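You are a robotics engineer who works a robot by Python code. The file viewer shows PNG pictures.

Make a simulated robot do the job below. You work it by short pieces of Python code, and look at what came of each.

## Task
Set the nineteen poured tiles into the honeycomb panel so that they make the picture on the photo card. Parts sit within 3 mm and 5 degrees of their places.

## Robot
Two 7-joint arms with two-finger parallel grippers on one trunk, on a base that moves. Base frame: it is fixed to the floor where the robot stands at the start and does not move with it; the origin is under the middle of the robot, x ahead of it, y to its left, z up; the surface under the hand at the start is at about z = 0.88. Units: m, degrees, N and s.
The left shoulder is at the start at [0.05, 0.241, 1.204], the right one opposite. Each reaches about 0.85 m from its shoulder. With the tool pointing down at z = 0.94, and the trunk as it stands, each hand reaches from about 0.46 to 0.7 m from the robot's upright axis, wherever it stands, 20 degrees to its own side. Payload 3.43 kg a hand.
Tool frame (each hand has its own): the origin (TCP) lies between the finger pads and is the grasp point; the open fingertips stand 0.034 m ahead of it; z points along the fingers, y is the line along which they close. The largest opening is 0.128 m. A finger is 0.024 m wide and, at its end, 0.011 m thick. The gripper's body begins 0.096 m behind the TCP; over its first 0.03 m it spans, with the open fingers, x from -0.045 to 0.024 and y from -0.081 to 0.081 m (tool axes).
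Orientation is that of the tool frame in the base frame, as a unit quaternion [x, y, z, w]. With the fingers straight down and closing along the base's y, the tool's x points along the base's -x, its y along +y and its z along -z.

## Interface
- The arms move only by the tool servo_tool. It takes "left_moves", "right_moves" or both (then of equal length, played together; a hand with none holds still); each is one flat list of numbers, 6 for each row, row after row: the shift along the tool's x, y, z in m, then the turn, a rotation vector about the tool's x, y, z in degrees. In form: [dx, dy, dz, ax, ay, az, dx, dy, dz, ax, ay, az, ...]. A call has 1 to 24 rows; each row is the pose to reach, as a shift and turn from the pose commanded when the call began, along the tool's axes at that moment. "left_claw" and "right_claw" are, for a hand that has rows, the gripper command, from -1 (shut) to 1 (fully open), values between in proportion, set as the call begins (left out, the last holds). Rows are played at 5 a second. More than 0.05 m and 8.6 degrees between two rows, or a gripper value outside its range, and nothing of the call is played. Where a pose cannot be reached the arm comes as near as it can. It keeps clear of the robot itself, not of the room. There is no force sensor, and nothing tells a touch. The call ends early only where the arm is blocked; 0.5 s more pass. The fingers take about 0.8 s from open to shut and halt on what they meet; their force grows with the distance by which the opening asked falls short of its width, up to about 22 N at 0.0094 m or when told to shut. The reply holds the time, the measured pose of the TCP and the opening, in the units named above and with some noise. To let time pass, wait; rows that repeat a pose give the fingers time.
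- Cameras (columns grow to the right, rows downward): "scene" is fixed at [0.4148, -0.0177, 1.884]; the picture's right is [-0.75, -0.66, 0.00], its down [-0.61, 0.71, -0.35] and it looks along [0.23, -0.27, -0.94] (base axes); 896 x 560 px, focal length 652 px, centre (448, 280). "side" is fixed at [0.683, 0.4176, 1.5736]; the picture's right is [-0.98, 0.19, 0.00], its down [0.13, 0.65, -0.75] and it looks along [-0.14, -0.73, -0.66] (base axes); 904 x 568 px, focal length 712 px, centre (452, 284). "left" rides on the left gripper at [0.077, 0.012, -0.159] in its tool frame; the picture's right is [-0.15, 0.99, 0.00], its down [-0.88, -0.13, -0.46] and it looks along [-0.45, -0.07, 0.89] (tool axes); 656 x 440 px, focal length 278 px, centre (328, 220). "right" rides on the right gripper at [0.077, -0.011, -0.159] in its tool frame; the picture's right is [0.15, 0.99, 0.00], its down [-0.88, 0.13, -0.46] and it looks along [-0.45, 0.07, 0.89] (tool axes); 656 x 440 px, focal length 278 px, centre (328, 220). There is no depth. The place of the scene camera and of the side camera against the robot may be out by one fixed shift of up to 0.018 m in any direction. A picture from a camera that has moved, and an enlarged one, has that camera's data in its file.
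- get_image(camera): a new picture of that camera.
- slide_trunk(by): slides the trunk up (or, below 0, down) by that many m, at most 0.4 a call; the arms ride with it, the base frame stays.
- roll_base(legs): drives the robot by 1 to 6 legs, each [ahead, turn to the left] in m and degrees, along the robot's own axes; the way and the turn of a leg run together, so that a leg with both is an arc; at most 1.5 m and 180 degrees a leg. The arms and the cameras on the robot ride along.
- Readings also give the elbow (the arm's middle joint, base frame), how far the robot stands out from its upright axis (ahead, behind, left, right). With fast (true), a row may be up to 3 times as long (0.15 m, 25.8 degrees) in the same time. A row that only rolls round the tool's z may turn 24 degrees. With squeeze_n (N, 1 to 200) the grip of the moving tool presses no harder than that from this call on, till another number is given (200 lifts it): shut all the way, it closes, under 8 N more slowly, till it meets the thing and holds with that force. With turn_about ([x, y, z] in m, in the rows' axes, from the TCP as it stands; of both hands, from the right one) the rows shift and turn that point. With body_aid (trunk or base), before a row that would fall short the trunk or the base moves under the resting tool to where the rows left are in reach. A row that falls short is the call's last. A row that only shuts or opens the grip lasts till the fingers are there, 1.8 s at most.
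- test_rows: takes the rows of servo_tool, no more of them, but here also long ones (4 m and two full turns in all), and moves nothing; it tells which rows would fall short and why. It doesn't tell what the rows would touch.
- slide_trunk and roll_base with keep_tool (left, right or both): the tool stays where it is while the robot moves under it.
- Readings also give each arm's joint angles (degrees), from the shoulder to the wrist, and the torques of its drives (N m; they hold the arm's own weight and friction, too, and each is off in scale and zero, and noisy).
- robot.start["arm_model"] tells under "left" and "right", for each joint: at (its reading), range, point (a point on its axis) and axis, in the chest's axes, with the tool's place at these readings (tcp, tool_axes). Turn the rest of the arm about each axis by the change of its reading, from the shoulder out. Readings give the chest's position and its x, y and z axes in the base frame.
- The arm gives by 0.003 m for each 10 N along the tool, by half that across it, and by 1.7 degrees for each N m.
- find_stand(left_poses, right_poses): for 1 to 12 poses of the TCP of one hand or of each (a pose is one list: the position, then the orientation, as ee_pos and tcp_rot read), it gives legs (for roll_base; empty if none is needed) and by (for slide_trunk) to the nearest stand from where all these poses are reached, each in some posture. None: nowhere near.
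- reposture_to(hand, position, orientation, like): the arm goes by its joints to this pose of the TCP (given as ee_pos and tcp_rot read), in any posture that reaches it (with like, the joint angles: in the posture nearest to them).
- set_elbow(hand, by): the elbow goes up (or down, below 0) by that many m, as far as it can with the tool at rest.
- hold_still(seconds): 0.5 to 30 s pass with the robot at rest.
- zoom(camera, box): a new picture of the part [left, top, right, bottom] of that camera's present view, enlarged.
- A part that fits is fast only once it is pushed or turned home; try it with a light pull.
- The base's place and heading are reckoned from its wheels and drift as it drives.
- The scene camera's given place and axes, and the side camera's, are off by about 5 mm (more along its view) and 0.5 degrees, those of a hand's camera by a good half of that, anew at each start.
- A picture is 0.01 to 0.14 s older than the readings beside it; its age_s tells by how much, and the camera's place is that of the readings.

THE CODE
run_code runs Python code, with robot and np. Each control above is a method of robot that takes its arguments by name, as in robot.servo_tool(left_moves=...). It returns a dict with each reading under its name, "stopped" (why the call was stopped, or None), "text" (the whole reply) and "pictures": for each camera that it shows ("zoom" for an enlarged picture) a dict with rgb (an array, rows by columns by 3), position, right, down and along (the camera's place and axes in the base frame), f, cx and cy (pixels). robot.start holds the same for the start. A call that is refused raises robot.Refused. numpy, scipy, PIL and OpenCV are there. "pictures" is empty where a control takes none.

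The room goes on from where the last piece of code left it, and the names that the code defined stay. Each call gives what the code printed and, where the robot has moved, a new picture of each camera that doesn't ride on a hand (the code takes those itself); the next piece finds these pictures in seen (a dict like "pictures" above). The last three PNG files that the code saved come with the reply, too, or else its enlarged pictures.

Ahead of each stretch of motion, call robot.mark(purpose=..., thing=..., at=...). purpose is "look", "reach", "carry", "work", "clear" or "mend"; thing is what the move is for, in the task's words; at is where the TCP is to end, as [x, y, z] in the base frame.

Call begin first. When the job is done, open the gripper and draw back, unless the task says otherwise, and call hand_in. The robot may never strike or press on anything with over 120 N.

Request:
begin()

```text
The code runs in /workdir/runs/start0.
time: 0.0
left_ee_pos: [0.3675, -0.0619, 1.1424]
left_tcp_rot: [0.001, 1.0, 0.0, 0.001]
left_grip_width: 0.1281
left_joint angles: [106.2, 0.9, -75.7, 86.4, 105.8, -105.0, 89.7]
left_joint torques: [11.84, 1.71, 6.69, -0.97, 0.02, 0.03, 0.07]
left_elbow: [0.3488, 0.2253, 1.2956]
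right_ee_pos: [0.3708, -0.4855, 1.1512]
right_tcp_rot: [0.0, 1.0, 0.0, 0.001]
right_grip_width: 0.1278
right_joint angles: [139.7, -9.1, 112.9, 94.8, 41.0, 78.2, 110.0]
right_joint torques: [12.33, -3.38, -6.45, -5.22, -0.13, 0.14, 0.09]
right_elbow: [0.2535, -0.2099, 1.4337]
trunk travel left (down, up): [-0.375, 0.026]
robot x, y, heading: [0.0009, 0.0003, 0.2]
stands out: [0.418, 0.28, 0.296, 0.566]
chest position: [-0.0009, -0.0002, 1.2028]
chest axes: [[1.0, 0.0, 0.0], [0.0, 1.0, 0.0], [0.0, 0.0, 1.0]]
at 0 s; pictures: scene, side
```

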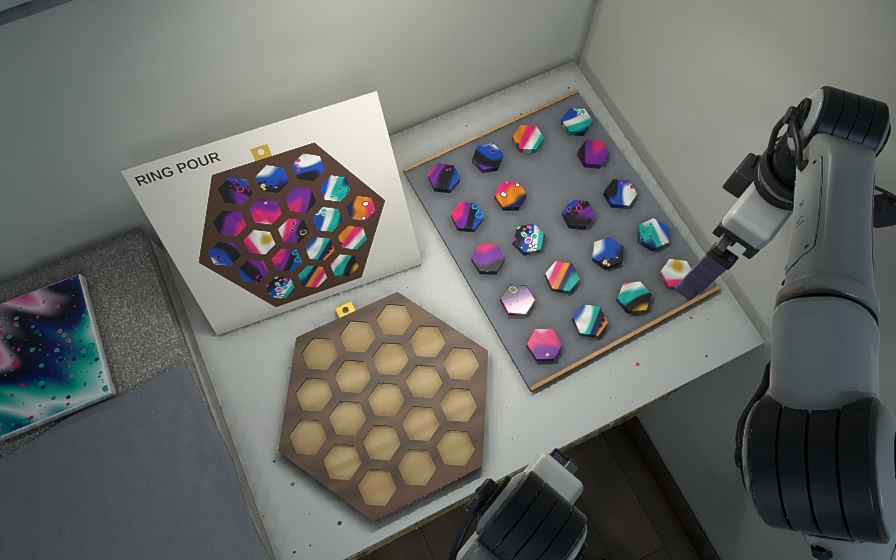

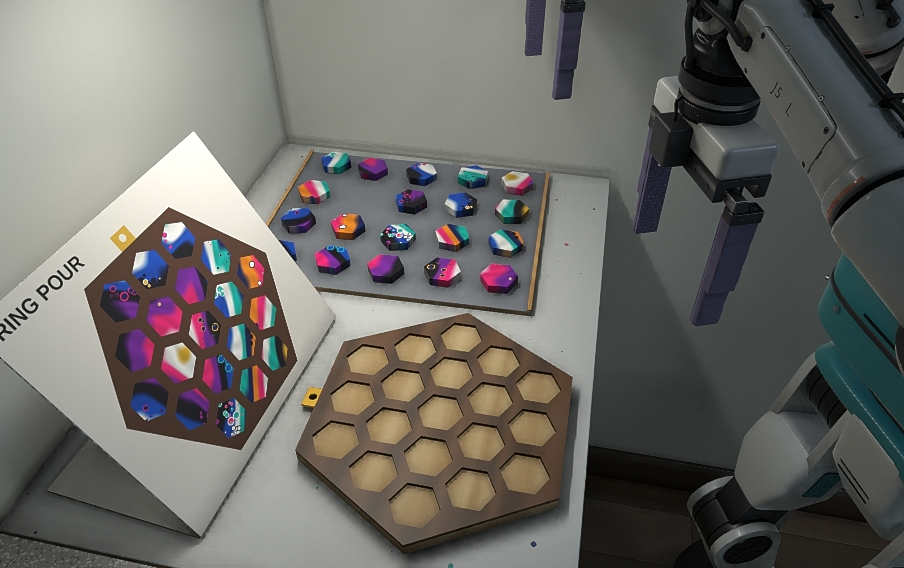

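```python
from PIL import Image
import cv2, pickle, json
print(robot.start.keys())
for k,v in robot.start.items():
    if k not in('pictures',): print(k, v)
for c,p in robot.start['pictures'].items():
    print(c,{k:(v if k!='rgb' else v.shape) for k,v in p.items()})
def save(p,n): Image.fromarray(p['rgb']).save(n)
z=robot.zoom(camera='scene',box=[180,125,400,315])
zc=z['pictures']['zoom']; print({k:(v if k!='rgb' else v.shape) for k,v in zc.items()}); save(zc,'card_scene.png')
z=robot.zoom(camera='side',box=[70,190,320,470])
zc2=z['pictures']['zoom']; print({k:(v if k!='rgb' else v.shape) for k,v in zc2.items()}); save(zc2,'card_side.png')
z=robot.zoom(camera='scene',box=[400,80,730,400])
zt=z['pictures']['zoom']; print({k:(v if k!='rgb' else v.shape) for k,v in zt.items()}); save(zt,'tiles_scene.png')
```

```text
dict_keys(['stopped', 'text', 'time', 'left_ee_pos', 'left_tcp_rot', 'left_grip_width', 'left_joint angles', 'left_joint torques', 'left_elbow', 'right_ee_pos', 'right_tcp_rot', 'right_grip_width', 'right_joint angles', 'right_joint torques', 'right_elbow', 'trunk travel left (down, up)', 'robot x, y, heading', 'stands out', 'chest position', 'chest axes', 'pictures', 'arm_model'])
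stopped None
text time: 0.0
left_ee_pos: [0.3675, -0.0619, 1.1424]
left_tcp_rot: [0.001, 1.0, 0.0, 0.001]
left_grip_width: 0.1281
left_joint angles: [106.2, 0.9, -75.7, 86.4, 105.8, -105.0, 89.7]
left_joint torques: [11.84, 1.71, 6.69, -0.97, 0.02, 0.03, 0.07]
left_elbow: [0.3488, 0.2253, 1.2956]
right_ee_pos: [0.3708, -0.4855, 1.1512]
right_tcp_rot: [0.0, 1.0, 0.0, 0.001]
right_grip_width: 0.1278
right_joint angles: [139.7, -9.1, 112.9, 94.8, 41.0, 78.2, 110.0]
right_joint torques: [12.33, -3.38, -6.45, -5.22, -0.13, 0.14, 0.09]
right_elbow: [0.2535, -0.2099, 1.4337]
trunk travel left (down, up): [-0.375, 0.026]
robot x, y, heading: [0.0009, 0.0003, 0.2]
stands out: [0.418, 0.28, 0.296, 0.566]
chest position: [-0.0009, -0.0002, 1.2028]
chest axes: [[1.0, 0.0, 0.0], [0.0, 1.0, 0.0], [0.0, 0.0, 1.0]]
time 0.0
left_ee_pos [0.3675, -0.0619, 1.1424]
left_tcp_rot [0.001, 1.0, 0.0, 0.001]
left_grip_width 0.1281
left_joint angles [106.2, 0.9, -75.7, 86.4, 105.8, -105.0, 89.7]
left_joint torques [11.84, 1.71, 6.69, -0.97, 0.02, 0.03, 0.07]
left_elbow [0.3488, 0.2253, 1.2956]
right_ee_pos [0.3708, -0.4855, 1.1512]
right_tcp_rot [0.0, 1.0, 0.0, 0.001]
right_grip_width 0.1278
right_joint angles [139.7, -9.1, 112.9, 94.8, 41.0, 78.2, 110.0]
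right_joint torques [12.33, -3.38, -6.45, -5.22, -0.13, 0.14, 0.09]
right_elbow [0.2535, -0.2099, 1.4337]
trunk travel left (down, up) [-0.375, 0.026]
robot x, y, heading [0.0009, 0.0003, 0.2]
stands out [0.418, 0.28, 0.296, 0.566]
chest position [-0.0009, -0.0002, 1.2028]
chest axes [[1.0, 0.0, 0.0], [0.0, 1.0, 0.0], [0.0, 0.0, 1.0]]
arm_model {'left': {'at': [106.18, 0.85, -75.65, 86.37, 105.79, -105.02, 89.67], 'range': [[-66.0, 170.0], [-23.0, 147.0], [-147.0, 147.0], [2.0, 144.0], [-164.0, 164.0], [-115.0, 115.0], [-172.0, 172.0]], 'point': [[0.05, 0.1767, 0.0], [0.05, 0.2411, 0.0], [0.1393, 0.2425, 0.0259], [0.3466, 0.2264, 0.0912], [0.3664, 0.1352, 0.1213], [0.3675, -0.0618, 0.1742], [0.3675, -0.0619, 0.1192]], 'axis': [[0.0, -1.0, 0.0], [-0.2787, 0.0, 0.9604], [-0.9603, -0.0148, -0.2786], [0.2735, -0.2478, -0.9294], [-0.0057, 0.9658, -0.2591], [-1.0, -0.0058, 0.0001], [0.0001, 0.0, 1.0]], 'slides': [False, False, False, False, False, False, False], 'tcp': [0.3675, -0.0619, -0.0618], 'tool_axes': [[-1.0, 0.0, 0.0001], [0.0, 1.0, 0.0], [-0.0001, 0.0, -1.0]]}, 'right': {'at': [139.68, -9.06, 112.9, 94.84, 41.05, 78.21, 110.02], 'range': [[-66.0, 170.0], [-23.0, 147.0], [-147.0, 147.0], [2.0, 144.0], [-164.0, 164.0], [-115.0, 115.0], [-172.0, 172.0]], 'point': [[0.05, -0.1768, 0.0], [0.05, -0.2412, 0.0], [0.1094, -0.2265, 0.07], [0.2559, -0.2105, 0.2306], [0.3015, -0.2972, 0.2257], [0.3699, -0.4848, 0.1841], [0.3699, -0.4848, 0.1291]], 'axis': [[0.0, -1.0, 0.0], [0.7624, 0.0, -0.6471], [0.639, 0.1575, 0.7529], [0.6627, 0.3843, -0.6428], [0.3353, -0.9197, -0.2043], [0.9395, 0.3425, 0.0001], [0.0001, -0.0001, -1.0]], 'slides': [False, False, False, False, False, False, False], 'tcp': [0.3699, -0.4849, -0.0519], 'tool_axes': [[-1.0, -0.0002, -0.0001], [-0.0002, 1.0, -0.0001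], [0.0001, -0.0001, -1.0]]}}
scene {'position': array([ 0.4148, -0.0177,  1.884 ]), 'right': array([-0.7546, -0.6562,  0.    ]), 'down': array([-0.6139,  0.7059, -0.3533]), 'along': array([ 0.2318, -0.2666, -0.9355]), 'f': 652.0, 'cx': 448.0, 'cy': 280.0, 'age_s': 0.025, 'rgb': (560, 896, 3)}
right {'position': array([ 0.2919, -0.4955,  1.3096]), 'right': array([-1.471e-01,  9.891e-01,  2.000e-04]), 'down': array([0.8804, 0.1308, 0.4558]), 'along': array([ 0.4508,  0.0672, -0.8901]), 'f': 277.6, 'cx': 328.0, 'cy': 220.0, 'age_s': 0.044, 'rgb': (440, 656, 3)}
left {'position': array([ 0.29  , -0.0496,  1.301 ]), 'right': array([ 0.1488,  0.9889, -0.001 ]), 'down': array([ 0.8799, -0.1319,  0.4564]), 'along': array([ 0.4512, -0.0689, -0.8898]), 'f': 277.6, 'cx': 328.0, 'cy': 220.0, 'age_s': 0.016, 'rgb': (440, 656, 3)}
side {'position': array([0.683 , 0.4176, 1.5736]), 'right': array([-0.9813,  0.1924,  0.    ]), 'down': array([ 0.1279,  0.6524, -0.747 ]), 'along': array([-0.1437, -0.7331, -0.6648]), 'f': 712.1, 'cx': 452.0, 'cy': 284.0, 'age_s': 0.025, 'rgb': (568, 904, 3)}
{'position': array([ 0.4148, -0.0177,  1.884 ]), 'right': array([-0.7546, -0.6562,  0.    ]), 'down': array([-0.6139,  0.7059, -0.3533]), 'along': array([ 0.2318, -0.2666, -0.9355]), 'f': 1921.7, 'cx': 913.7, 'cy': 456.8, 'age_s': 0.025, 'rgb': (560, 896, 3)}
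{'position': array([0.683 , 0.4176, 1.5736]), 'right': array([-0.9813,  0.1924,  0.    ]), 'down': array([ 0.1279,  0.6524, -0.747 ]), 'along': array([-0.1437, -0.7331, -0.6648]), 'f': 1444.6, 'cx': 916.9, 'cy': 190.7, 'age_s': 0.025, 'rgb': (568, 904, 3)}
{'position': array([ 0.4148, -0.0177,  1.884 ]), 'right': array([-0.7546, -0.6562,  0.    ]), 'down': array([-0.6139,  0.7059, -0.3533]), 'along': array([ 0.2318, -0.2666, -0.9355]), 'f': 1141.0, 'cx': 243.2, 'cy': 350.0, 'age_s': 0.025, 'rgb': (560, 896, 3)}
at 0 s; pictures: card_scene.png, card_side.png, tiles_scene.png
```

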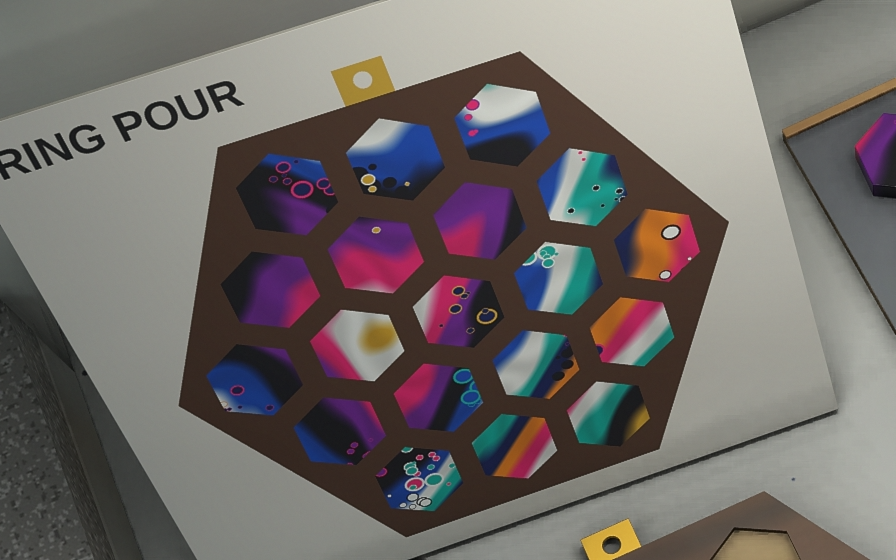

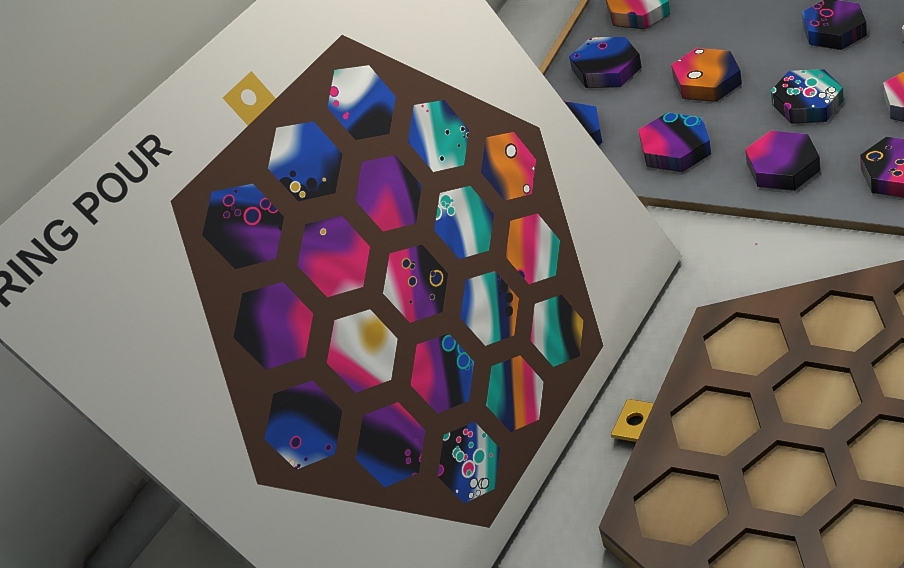

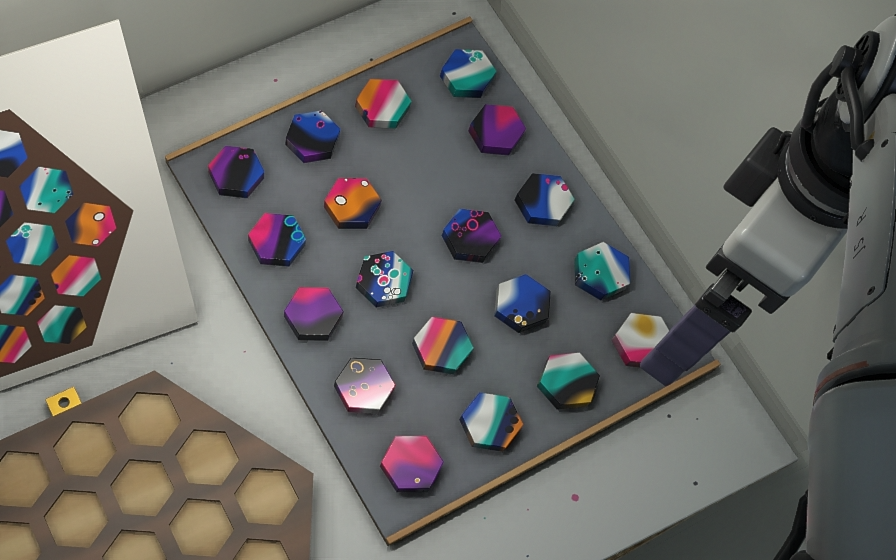

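```python
S0=robot.start['pictures']
Image.fromarray(np.vstack([S0['left']['rgb'],S0['right']['rgb']])).save('hands0.png')
def Z(cam,box):
    return robot.zoom(camera=cam,box=[float(b) for b in box])['pictures']['zoom']
zp_scene=Z('scene',[255,280,515,530]); save(zp_scene,'panel_scene.png')
zp_side=Z('side',[270,300,610,560]); save(zp_side,'panel_side.png')
```

```text
at 0 s; pictures: hands0.png, panel_scene.png, panel_side.png
```

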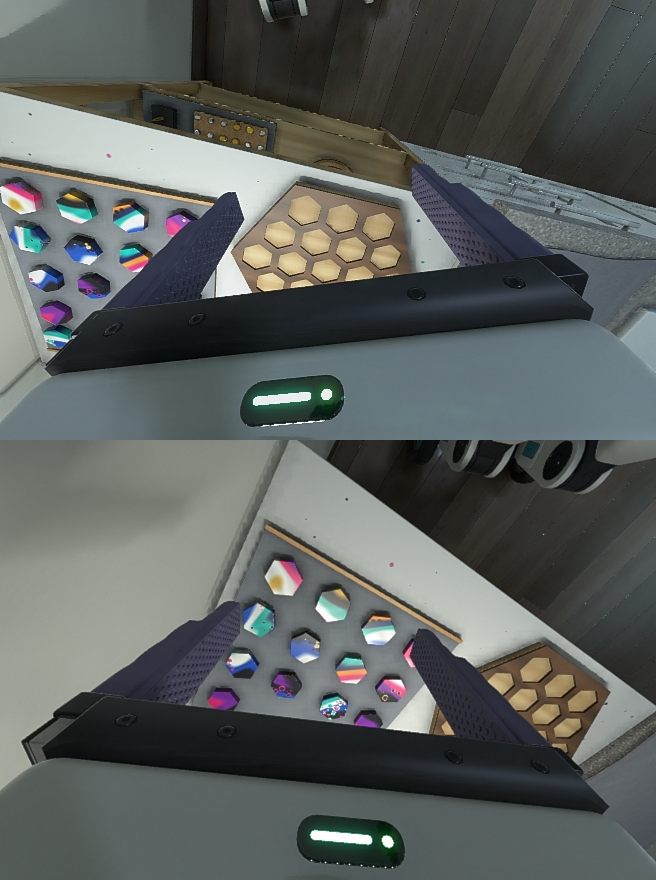

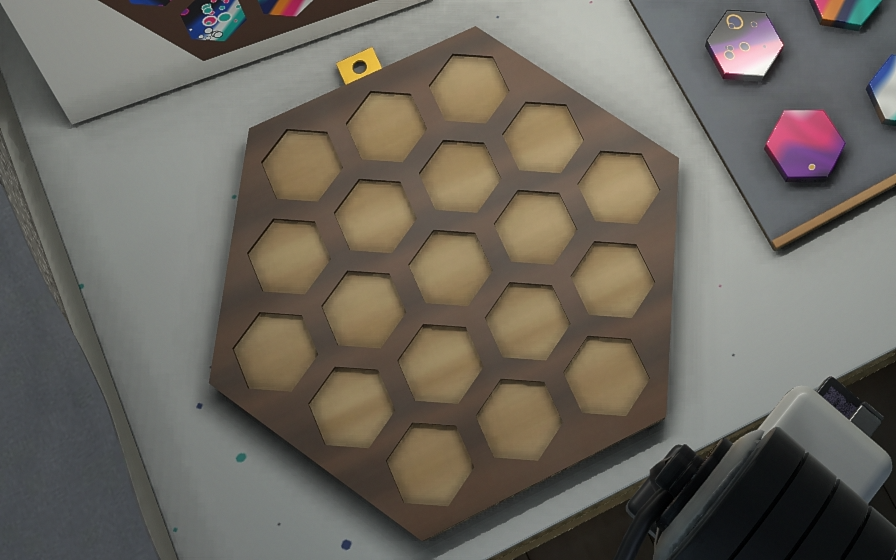

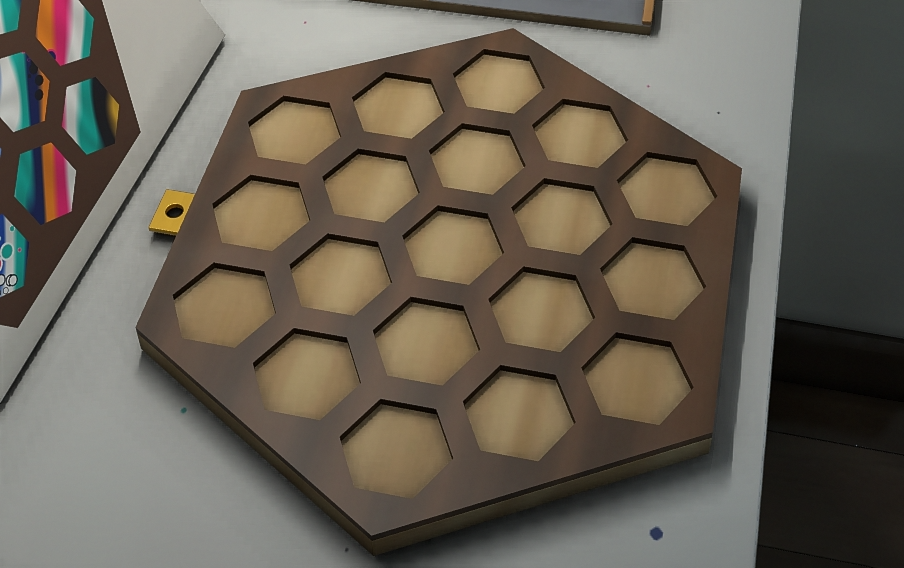

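```python
def proj(p,X):
    X=np.asarray(X,float); d=X-p['position']
    zc=d@p['along']
    return np.stack([p['cx']+p['f']*(d@p['right'])/zc, p['cy']+p['f']*(d@p['down'])/zc],-1)
def ray(p,uv):
    uv=np.asarray(uv,float)
    d=((uv[...,0:1]-p['cx'])/p['f'])*p['right']+((uv[...,1:2]-p['cy'])/p['f'])*p['down']+p['along']
    return d/np.linalg.norm(d,axis=-1,keepdims=True)
def onz(p,uv,z):
    d=ray(p,uv); t=(z-p['position'][2])/d[...,2:3]
    return p['position']+t*d
def tri(obs):
    A=np.zeros((3,3));b=np.zeros(3)
    for p,uv in obs:
        d=ray(p,uv);M=np.eye(3)-np.outer(d,d);A+=M;b+=M@p['position']
    X=np.linalg.solve(A,b)
    res=[np.linalg.norm((np.eye(3)-np.outer(ray(p,uv),ray(p,uv)))@(X-p['position'])) for p,uv in obs]
    return X,res
pairs={'c_TR':((476,27),(241,91)),'c_R':((679,157),(514,29)),'c_BR':((665,420),(742,168)),'c_B':((420,539),(711,434)),'c_L':((209,382),(372,535)),'c_TL':((249,128),(136,327)),
'hole':((359,67),(174,211)),'blue':((346,545),(656,533)),'teal':((234,197),(184,410)),'d1':((733,355),(719,113)),'d2':((720,286),(648,86))}
for k,(a,b) in pairs.items():
    X,r=tri([(zp_scene,a),(zp_side,b)]); print(k,X.round(4),np.round(r,4))
def ortho(p,x0,x1,y0,y1,z,res=0.0005):
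    # rows: x from x1 (top) down to x0 ; cols: y from y1 (left) to y0
    xs=np.arange(x1,x0,-res); ys=np.arange(y1,y0,-res)
    X=np.stack(list(np.meshgrid(xs,ys,indexing='ij'))+[np.full((len(xs),len(ys)),z)],-1)
    uv=proj(p,X).astype(np.float32)
    return cv2.remap(p['rgb'],uv[...,0]-0.5,uv[...,1]-0.5,cv2.INTER_CUBIC)
Image.fromarray(ortho(S0['scene'],0.3,1.05,-0.8,0.25,0.89,0.001)).save('o1.png')
Image.fromarray(ortho(S0['side'],0.3,1.05,-0.8,0.25,0.89,0.001)).save('o2.png')
```

```text
c_TR [ 0.6992 -0.225   0.9179] [0.0016 0.0016]
c_R [ 0.5321 -0.2468  0.9161] [0.0015 0.0015]
c_BR [ 0.4307 -0.109   0.9205] [0.0011 0.0011]
c_B [0.4984 0.0455 0.9212] [0.0001 0.0001]
c_L [0.6635 0.0658 0.9239] [0.0013 0.0013]
c_TL [ 0.7645 -0.0686  0.9217] [0.0025 0.0025]
hole [ 0.7432 -0.151   0.9083] [0.0023 0.0023]
blue [0.5331 0.0796 0.9031] [0.0004 0.0004]
teal [ 0.7448 -0.0288  0.9024] [0.002 0.002]
d1 [ 0.4226 -0.1719  0.8972] [0.0002 0.0002]
d2 [ 0.4578 -0.2015  0.8971] [0.0002 0.0002]
at 0 s; pictures: o1.png, o2.png
```

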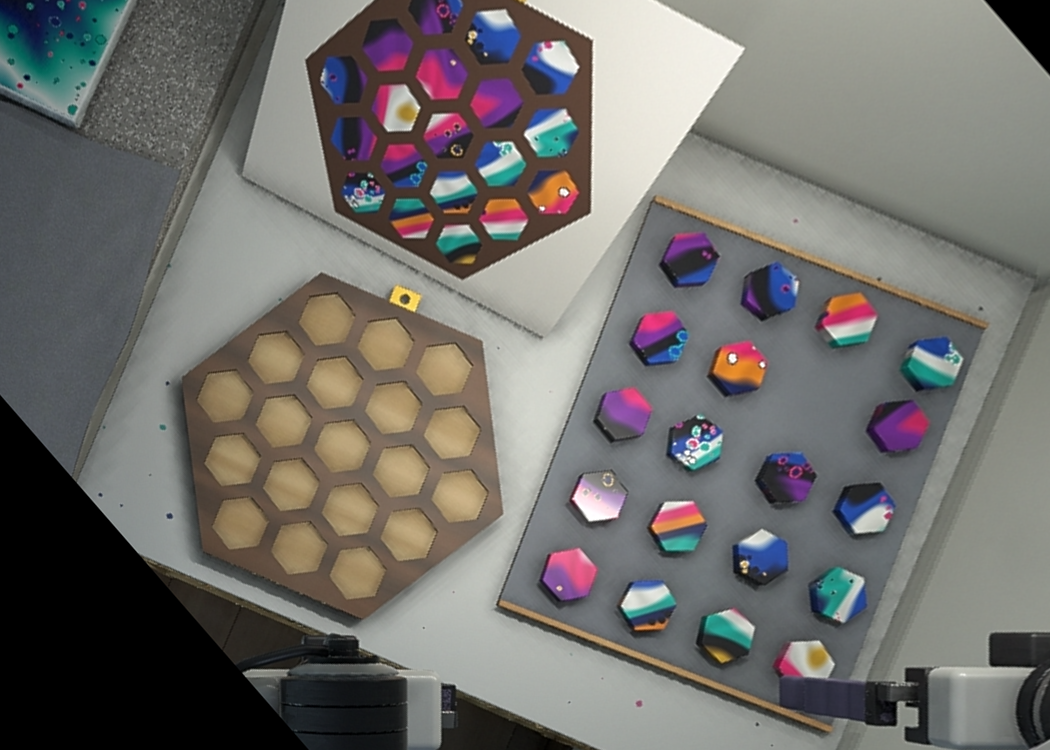

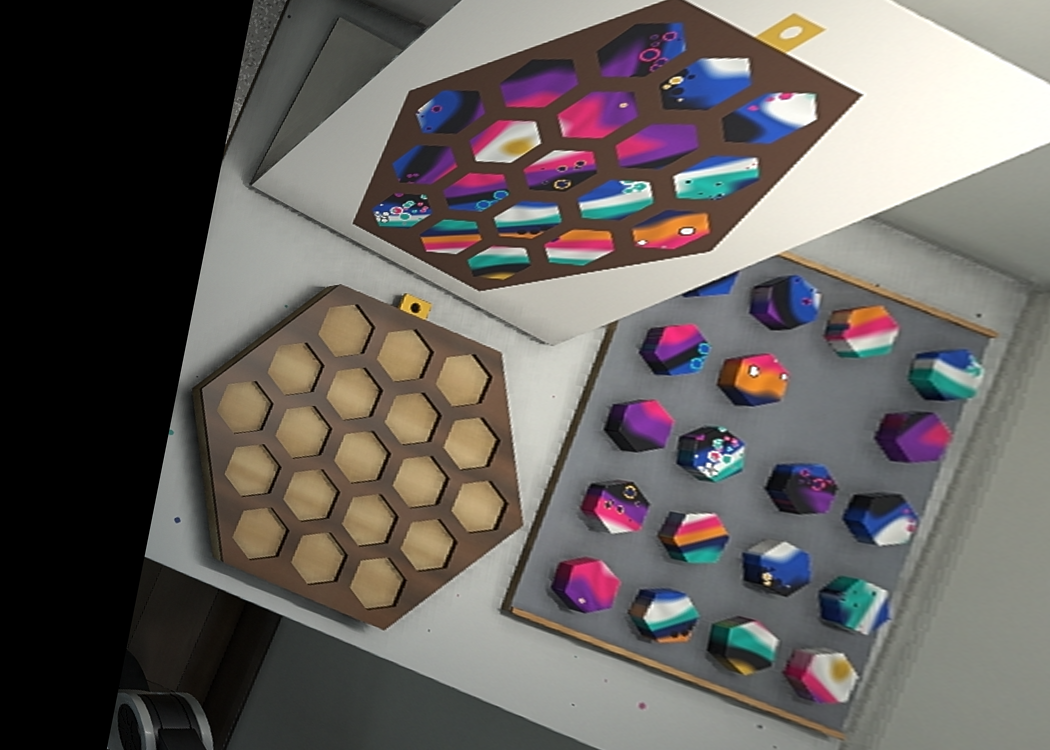

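```python
def Zat(cam,X,mag=6):
    p=S0[cam]; uv=proj(p,X); H,W=p['rgb'].shape[:2]
    w,h=W/mag/2,H/mag/2
    u=np.clip(uv[0],w,W-w); v=np.clip(uv[1],h,H-h)
    return Z(cam,[u-w,v-h,u+w,v+h])
a=Zat('side',[0.5,-0.33,0.91]); save(a,'a.png')
b=Zat('side',[0.55,0.02,0.92]); save(b,'b.png')
c=Zat('scene',[0.5,-0.33,0.91]); save(c,'c.png')
print(a['f'],b['f'],c['f'])
```

```text
4271.2 4271.2 3910.4
at 0 s; pictures: a.png, b.png, c.png
```

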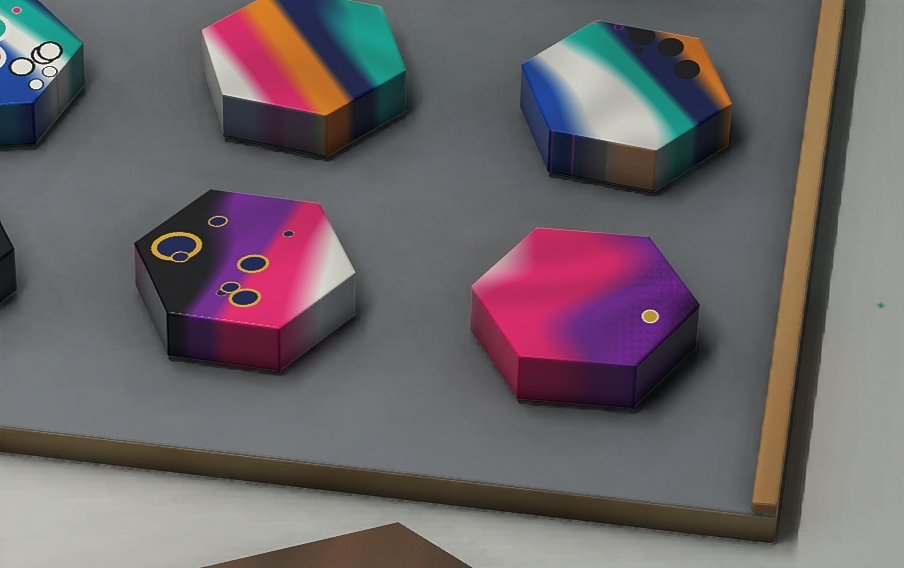

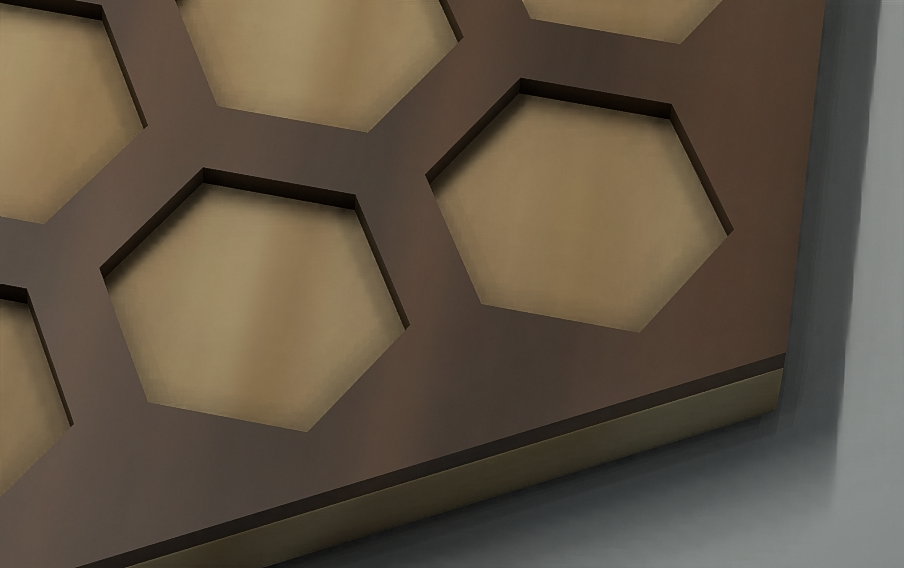

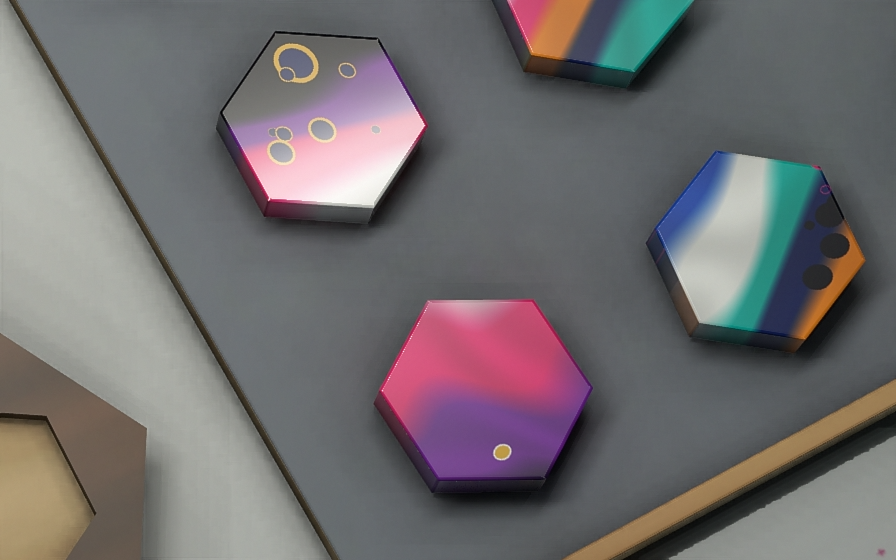

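```python
from scipy.optimize import least_squares
from scipy.ndimage import map_coordinates, gaussian_filter
from scipy.spatial.transform import Rotation as Rot
# full 6x mosaics of the two fixed cameras (kept as list of zooms)
def grid(cam,box,mag=6,ov=0.8):
    H,W=S0[cam]['rgb'].shape[:2]; w,h=W/mag,H/mag
    nx=int(np.ceil((box[2]-box[0]-w)/(w*ov)))+1; ny=int(np.ceil((box[3]-box[1]-h)/(h*ov)))+1
    out=[]
    for y in np.linspace(box[1],box[3]-h,ny):
        for x in np.linspace(box[0],box[2]-w,nx):
            out.append(Z(cam,[x,y,x+w,y+h]))
    return out
def mosaic(cam,zs,box,mag=6):
    p=S0[cam]; f=p['f']*mag
    W=int((box[2]-box[0])*mag);H=int((box[3]-box[1])*mag)
    m={k:p[k].copy() for k in('position','right','down','along')}
    m.update(f=f,cx=(p['cx']-box[0])*mag,cy=(p['cy']-box[1])*mag)
    acc=np.zeros((H,W,3),np.float32);wt=np.zeros((H,W),np.float32)
    for z in zs:
        s=f/z['f']; h,w=z['rgb'].shape[:2]
        M=np.array([[s,0,m['cx']-s*z['cx']+0.5*s-0.5],[0,s,m['cy']-s*z['cy']+0.5*s-0.5]])
        ww=np.outer(np.minimum(np.arange(h)+1,h-np.arange(h)),np.minimum(np.arange(w)+1,w-np.arange(w))).astype(np.float32)**2
        ww[:2]=0;ww[-2:]=0;ww[:,:2]=0;ww[:,-2:]=0
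        im=cv2.warpAffine(z['rgb'].astype(np.float32),M,(W,H),flags=cv2.INTER_LINEAR,borderMode=cv2.BORDER_REPLICATE); w2=cv2.warpAffine(ww,M,(W,H))
        acc+=im*w2[...,None];wt+=w2
    m['rgb']=np.clip(acc/np.maximum(wt,1e-6)[...,None],0,255).astype(np.uint8)
    return m
import time
t=time.time()
bs=[110,50,780,545]; zs_scene=grid('scene',bs); Msc=mosaic('scene',zs_scene,bs)
bd=[0,120,640,568]; zs_side=grid('side',bd); Msd=mosaic('side',zs_side,bd)
print(time.time()-t,len(zs_scene),len(zs_side),Msc['rgb'].shape,Msd['rgb'].shape)
pickle.dump((Msc,Msd,S0),open('mos.pkl','wb'))
Image.fromarray(Msc['rgb']).resize((1340,990),Image.LANCZOS).save('a.png')
Image.fromarray(Msd['rgb']).resize((1280,896),Image.LANCZOS).save('b.png')
```

```text
198.28999543190002 42 36 (2970, 4020, 3) (2688, 3840, 3)
at 0 s; pictures: a.png, b.png
```

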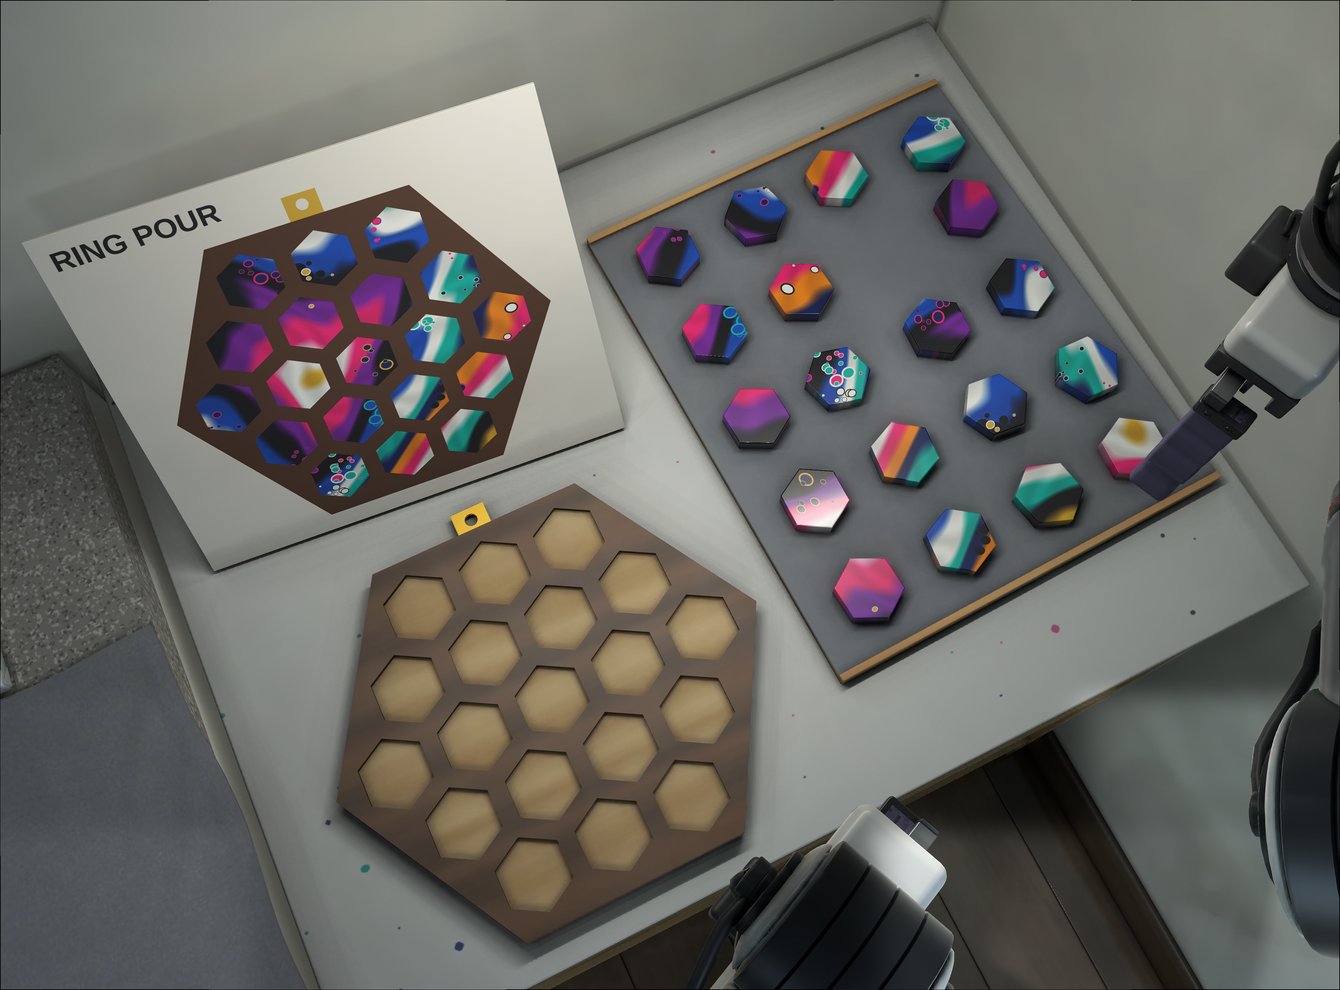

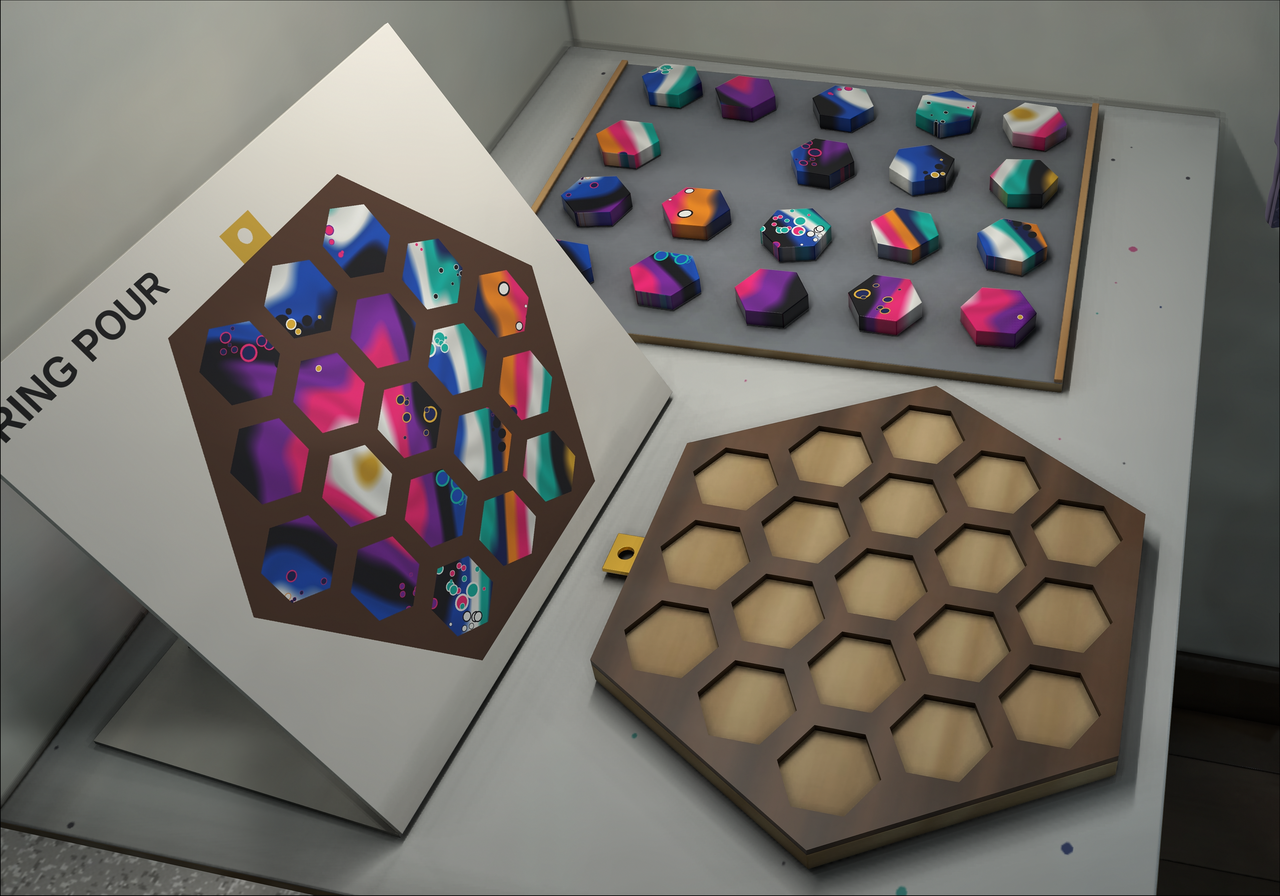

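```python
lib=r'''
import numpy as np, cv2
from PIL import Image
from scipy.optimize import least_squares
from scipy.ndimage import map_coordinates, gaussian_filter, gaussian_filter1d
from scipy.spatial.transform import Rotation as Rot
def corr(p,dc):
    """camera with correction dc=(dx,dy,dz, rx,ry,rz rad) in base axes"""
    q=dict(p); R=Rot.from_rotvec(dc[3:6]).as_matrix()
    A=np.stack([p['right'],p['down'],p['along']],1); U,_,Vt=np.linalg.svd(A); A=R@(U@Vt)
    q['position']=p['position']+dc[:3]; q['right'],q['down'],q['along']=A.T
    return q
def hexv(c,th,ap,z):
    """vertices of hexagon, th = direction of a flat normal (rad)"""
    a=th+np.pi/6+np.arange(6)*np.pi/3; r=ap/np.cos(np.pi/6)
    return np.stack([c[0]+r*np.cos(a),c[1]+r*np.sin(a),np.full(6,z)],1)
def edge_pts(p,A,B,n=10,search=8,trim=0.15,sig=1.0,minmag=3,along=2):
    """image points of the strongest colour step near the projected segment AB"""
    a,b=proj(p,A),proj(p,B); t=(b-a); L=np.linalg.norm(t); t/=L; nn=np.array([-t[1],t[0]])
    s=np.linspace(trim,1-trim,n); off=np.arange(-search-3,search+3.01,0.5); al=np.arange(-along,along+1)
    P=a+s[:,None,None,None]*(b-a)+off[None,:,None,None]*nn+al[None,None,:,None]*t
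    H,W=p['rgb'].shape[:2]
    ok=(P[...,0].min((1,2))>2)&(P[...,0].max((1,2))<W-2)&(P[...,1].min((1,2))>2)&(P[...,1].max((1,2))<H-2)
    Pf=(P.reshape(n,-1,2)-0.5).astype(np.float32)
    x0,y0=np.maximum(np.floor(Pf.reshape(-1,2).min(0))-2,0).astype(int); x1,y1=np.maximum(np.ceil(Pf.reshape(-1,2).max(0))+3,1).astype(int)
    sub=p['rgb'][y0:y1,x0:x1].astype(np.float32)
    if sub.size==0: return np.zeros((0,2)),np.zeros(0)
    v=cv2.remap(sub,Pf[...,0]-np.float32(x0),Pf[...,1]-np.float32(y0),cv2.INTER_LINEAR).reshape(n,len(off),len(al),3).mean(2)
    g=np.linalg.norm(gaussian_filter1d(v,sig*2,axis=1,order=1),axis=2)*2
    out=[];mg=[]
    for i in range(n):
        if not ok[i]: continue
        gi=g[i]; j=6+np.argmax(gi[6:-6])
        if gi[j]<minmag or gi[j]<gi[j-1] or gi[j]<gi[j+1]: continue
        d=0.5*(gi[j-1]-gi[j+1])/(gi[j-1]-2*gi[j]+gi[j+1]-1e-9)
        out.append(a+s[i]*(b-a)+(off[j]+0.5*d)*nn); mg.append(gi[j])
    return np.array(out).reshape(-1,2),np.array(mg)
def linedist(p,A,B,pts):
    a,b=proj(p,A),proj(p,B); t=(b-a); t/=np.linalg.norm(t)
    return (pts-a)@np.array([-t[1],t[0]])
def draw(im,p,V,col=(0,255,0),closed=True,th=1):
    uv=proj(p,V)-0.5
    cv2.polylines(im,[np.round(uv*16).astype(np.int32)],closed,col,th,cv2.LINE_AA,4)
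'''
exec(lib)
# lattice: rows of card from top; panel frame: ex = card right, ey = card up
cells=[]
for r,n in enumerate([3,4,5,4,3]):
    for i in range(n): cells.append(((i-(n-1)/2),(2-r)*np.sqrt(3)/2))
cells=np.array(cells)
def cellpos(pp):
    c,s=np.cos(pp[2]),np.sin(pp[2])
    return pp[:2]+pp[4]*cells@np.array([[c,s],[-s,c]])
# initial from scene mosaic (pixel in 1/3 scale preview)
uv=np.array([(419,608),(494,573),(569,539),(407,689),(484,653),(560,617),(634,582),(395,774),(474,736),(551,699),(627,662),(701,626),(463,823),(543,785),(620,746),(697,708),(533,875),(613,834),(690,795)])*3.0
Pw=onz(Msc,uv,0.92)
r=least_squares(lambda q:(cellpos(np.array([q[0],q[1],q[2],0,q[3]]))-Pw[:,:2]).ravel(),[0.6,-0.09,-2,0.06]); print(r.x,np.degrees(r.x[2]),np.abs(r.fun).max())
pp=np.array([r.x[0],r.x[1],r.x[2],0.92,r.x[3],0.0245])
def fit_single(p,pp,searches=(14,6,3)):
    for S in searches:
        obs=[]
        for k,c in enumerate(cellpos(pp)):
            V=hexv(c,pp[2],pp[5],pp[3])
            for e in range(6):
                m=(V[e]+V[(e+1)%6])/2; nrm=m[:2]-c; nrm/=np.linalg.norm(nrm)
                v=p['position']-m; facing=nrm@v[:2]/v[2]
                if facing>0.02:
                    pts,_=edge_pts(p,V[e],V[(e+1)%6],search=S); obs.append((k,e,pts))
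        def res(d):
            q=corr(p,d[:6]); C=cellpos(pp); out=[]
            for k,e,pts in obs:
                V=hexv(C[k],pp[2],pp[5],pp[3]); out.append(linedist(q,V[e],V[(e+1)%6],pts))
            return np.concatenate(out+[d[:3]/0.005,d[3:6]/0.009])
        r=least_squares(res,np.zeros(6),loss='soft_l1',x_scale=0.001)
        p=corr(p,r.x); print(S,r.x.round(4),np.sqrt(np.mean(r.fun**2)),np.median(np.abs(r.fun)))
    return p
q1=fit_single(Msc,pp); q2=fit_single(Msd,pp,(20,10,4))
for q,n in((q1,'a.png'),(q2,'b.png')):
    im=q['rgb'].copy()
    for c in cellpos(pp): draw(im,q,hexv(c,pp[2],pp[5],pp[3]))
    u=proj(q,[pp[0],pp[1],pp[3]]).astype(int)
    Image.fromarray(im[u[1]-600:u[1]+600,u[0]-700:u[0]+700]).save(n)
```

```text
[ 0.59934968 -0.08957705 -1.9709847   0.06197317] -112.9291049896557 0.0008354838927070452
14 [-0.0032  0.0032 -0.0025 -0.0033 -0.0037  0.0018] 2.6046519725926585 0.283293195951822
6 [ 0.0023  0.0007  0.0008 -0.0005  0.0024 -0.0003] 0.9295357192099999 0.19474672617457983
3 [ 0.0003  0.      0.0001 -0.      0.0003 -0.    ] 0.3757012808541102 0.18653484832166703
20 [-0.0002  0.0084  0.0117  0.0004 -0.0042  0.0023] 0.4502268158469096 0.321624899843521
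10 [ 0.0004 -0.0001  0.0003  0.0003  0.0003 -0.0003] 0.7196213475213794 0.3428139601848692
4 [-0.0001  0.     -0.0001 -0.0001 -0.0001  0.0001] 0.395553575764257 0.340979717737088
at 0 s; pictures: a.png, b.png
```

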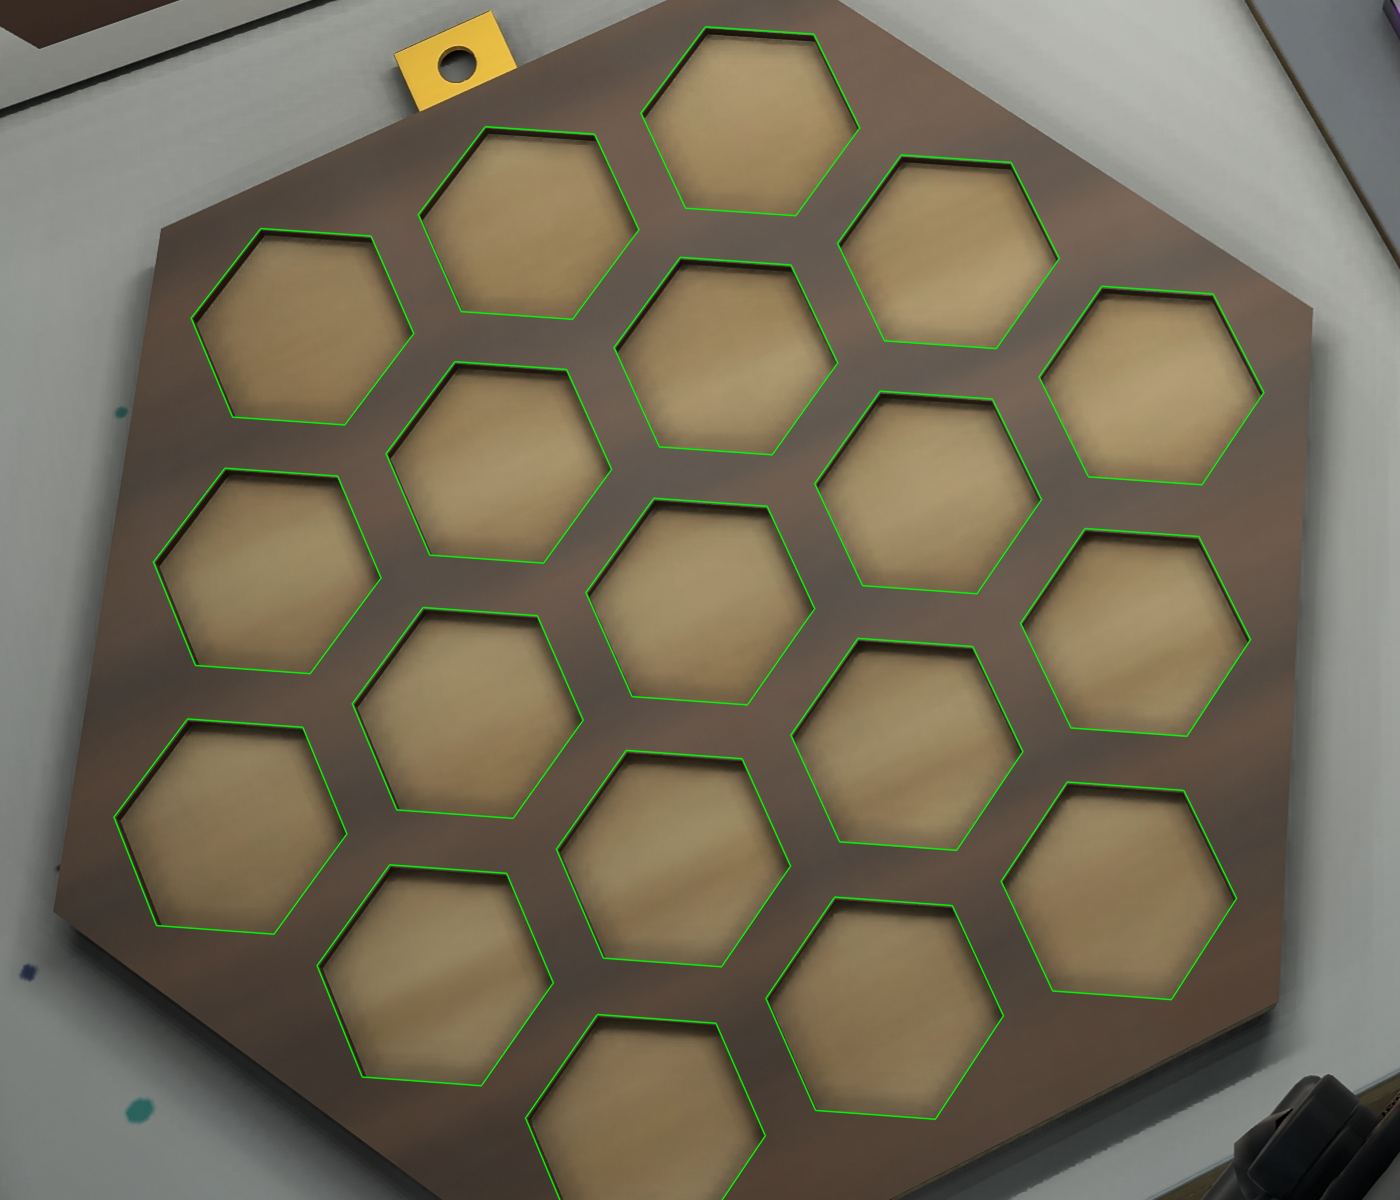

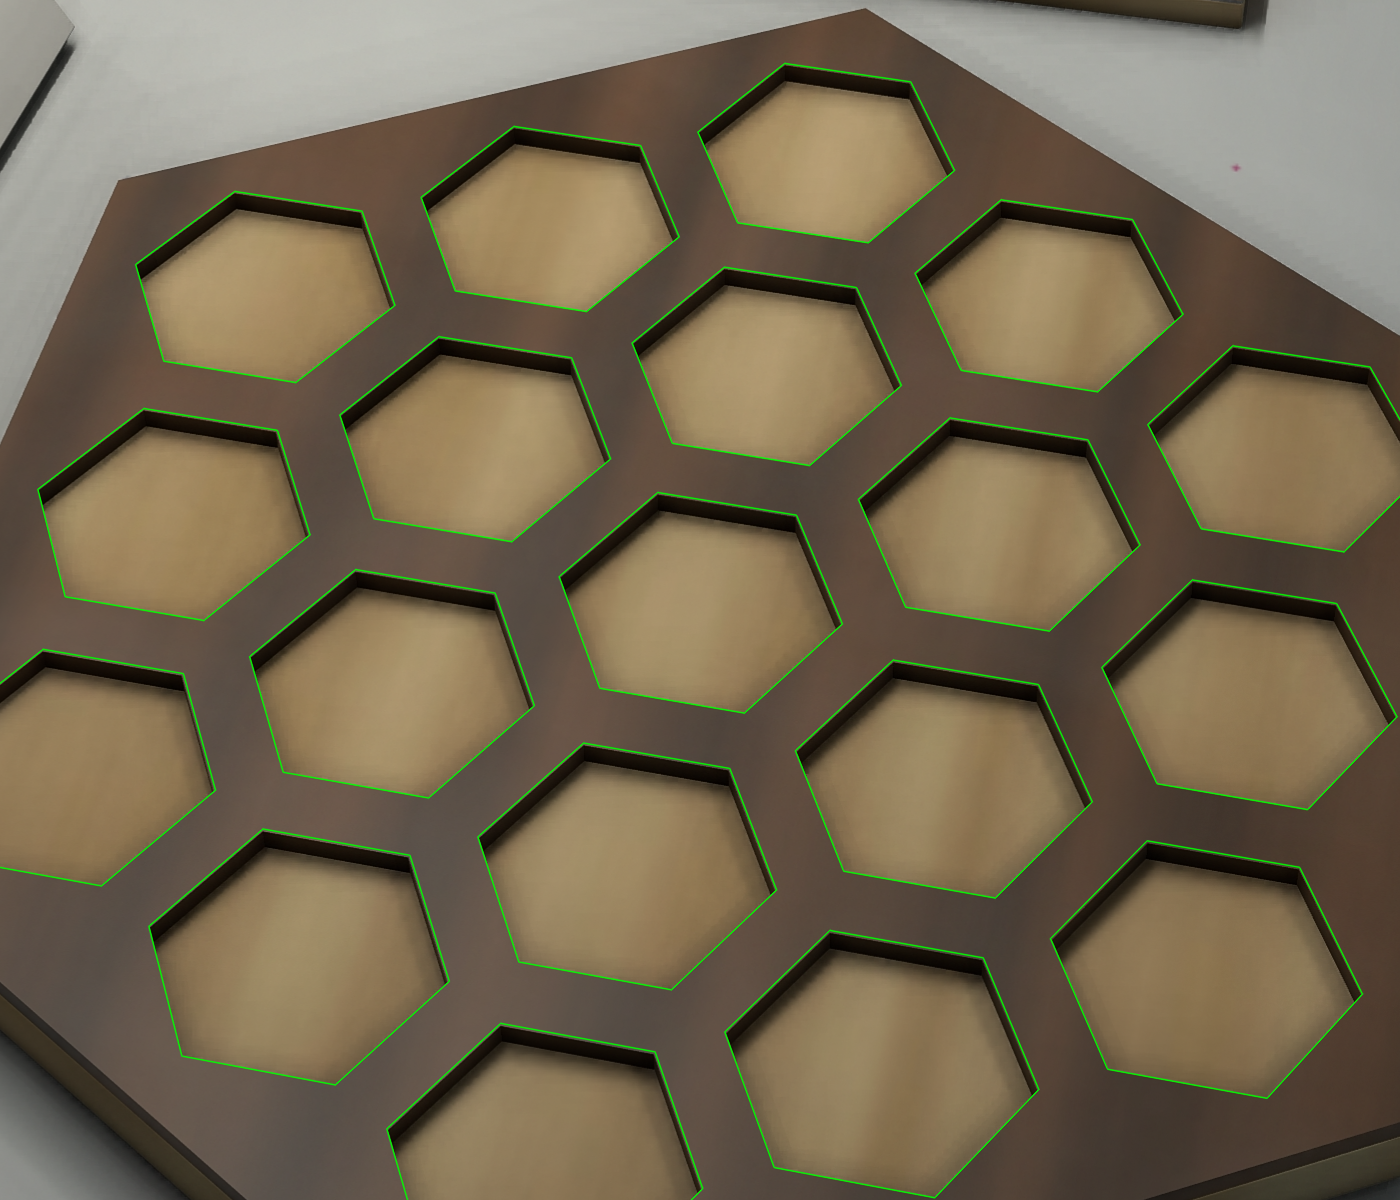

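```python
tuv=np.array([(933,140),(966,205),(1020,284),(1088,366),(1133,445),(836,175),(937,325),(996,403),(1048,492),(756,212),(801,288),(838,375),(905,451),(960,538),(668,252),(715,330),(756,415),(815,498),(869,588)])*3.0
# height of tile tops from two clear marks
for ua,ub in (((787,289),(685,213)),((875,609),(1020,317)),((990,425),(935,175)),((814,270),(689,190))):
    print(tri([(q1,np.array(ua)*3.0),(q2,np.array(ub)*3.0)]))
for ua,ub in (((1055,629),(1133,249)),((459,946),(1067,848)),((1193,612),(1188,178)),((917,75),(603,73))):
    print('table',tri([(q1,np.array(ua)*3.0),(q2,np.array(ub)*3.0)]))
```

```text
(array([ 0.68394875, -0.46560016,  0.92371923]), [np.float64(0.00014552435595443114), np.float64(0.00014552435595438919)])
(array([ 0.46152245, -0.29921   ,  0.92274272]), [np.float64(0.00020810124653151802), np.float64(0.00020810124653154695)])
(array([ 0.48508231, -0.47799636,  0.92285952]), [np.float64(0.00017027370650270397), np.float64(0.00017027370650273192)])
(array([ 0.67838748, -0.49407598,  0.92418071]), [np.float64(0.0003425699937313218), np.float64(0.00034256999373119307)])
table (array([ 0.34857445, -0.38470382,  0.89953761]), [np.float64(0.00016603251078106852), np.float64(0.00016603251078099976)])
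table (array([0.53342095, 0.07998489, 0.89882402]), [np.float64(9.960094191999148e-05), np.float64(9.960094191985222e-05)])
table (array([ 0.27564703, -0.46599813,  0.89904078]), [np.float64(8.466225855961302e-05), np.float64(8.4662258559642e-05)])
table (array([ 0.74096697, -0.72516524,  0.89845229]), [np.float64(8.831961052524186e-05), np.float64(8.831961052532725e-05)])
at 0 s; pictures: none, as the robot has not moved
```

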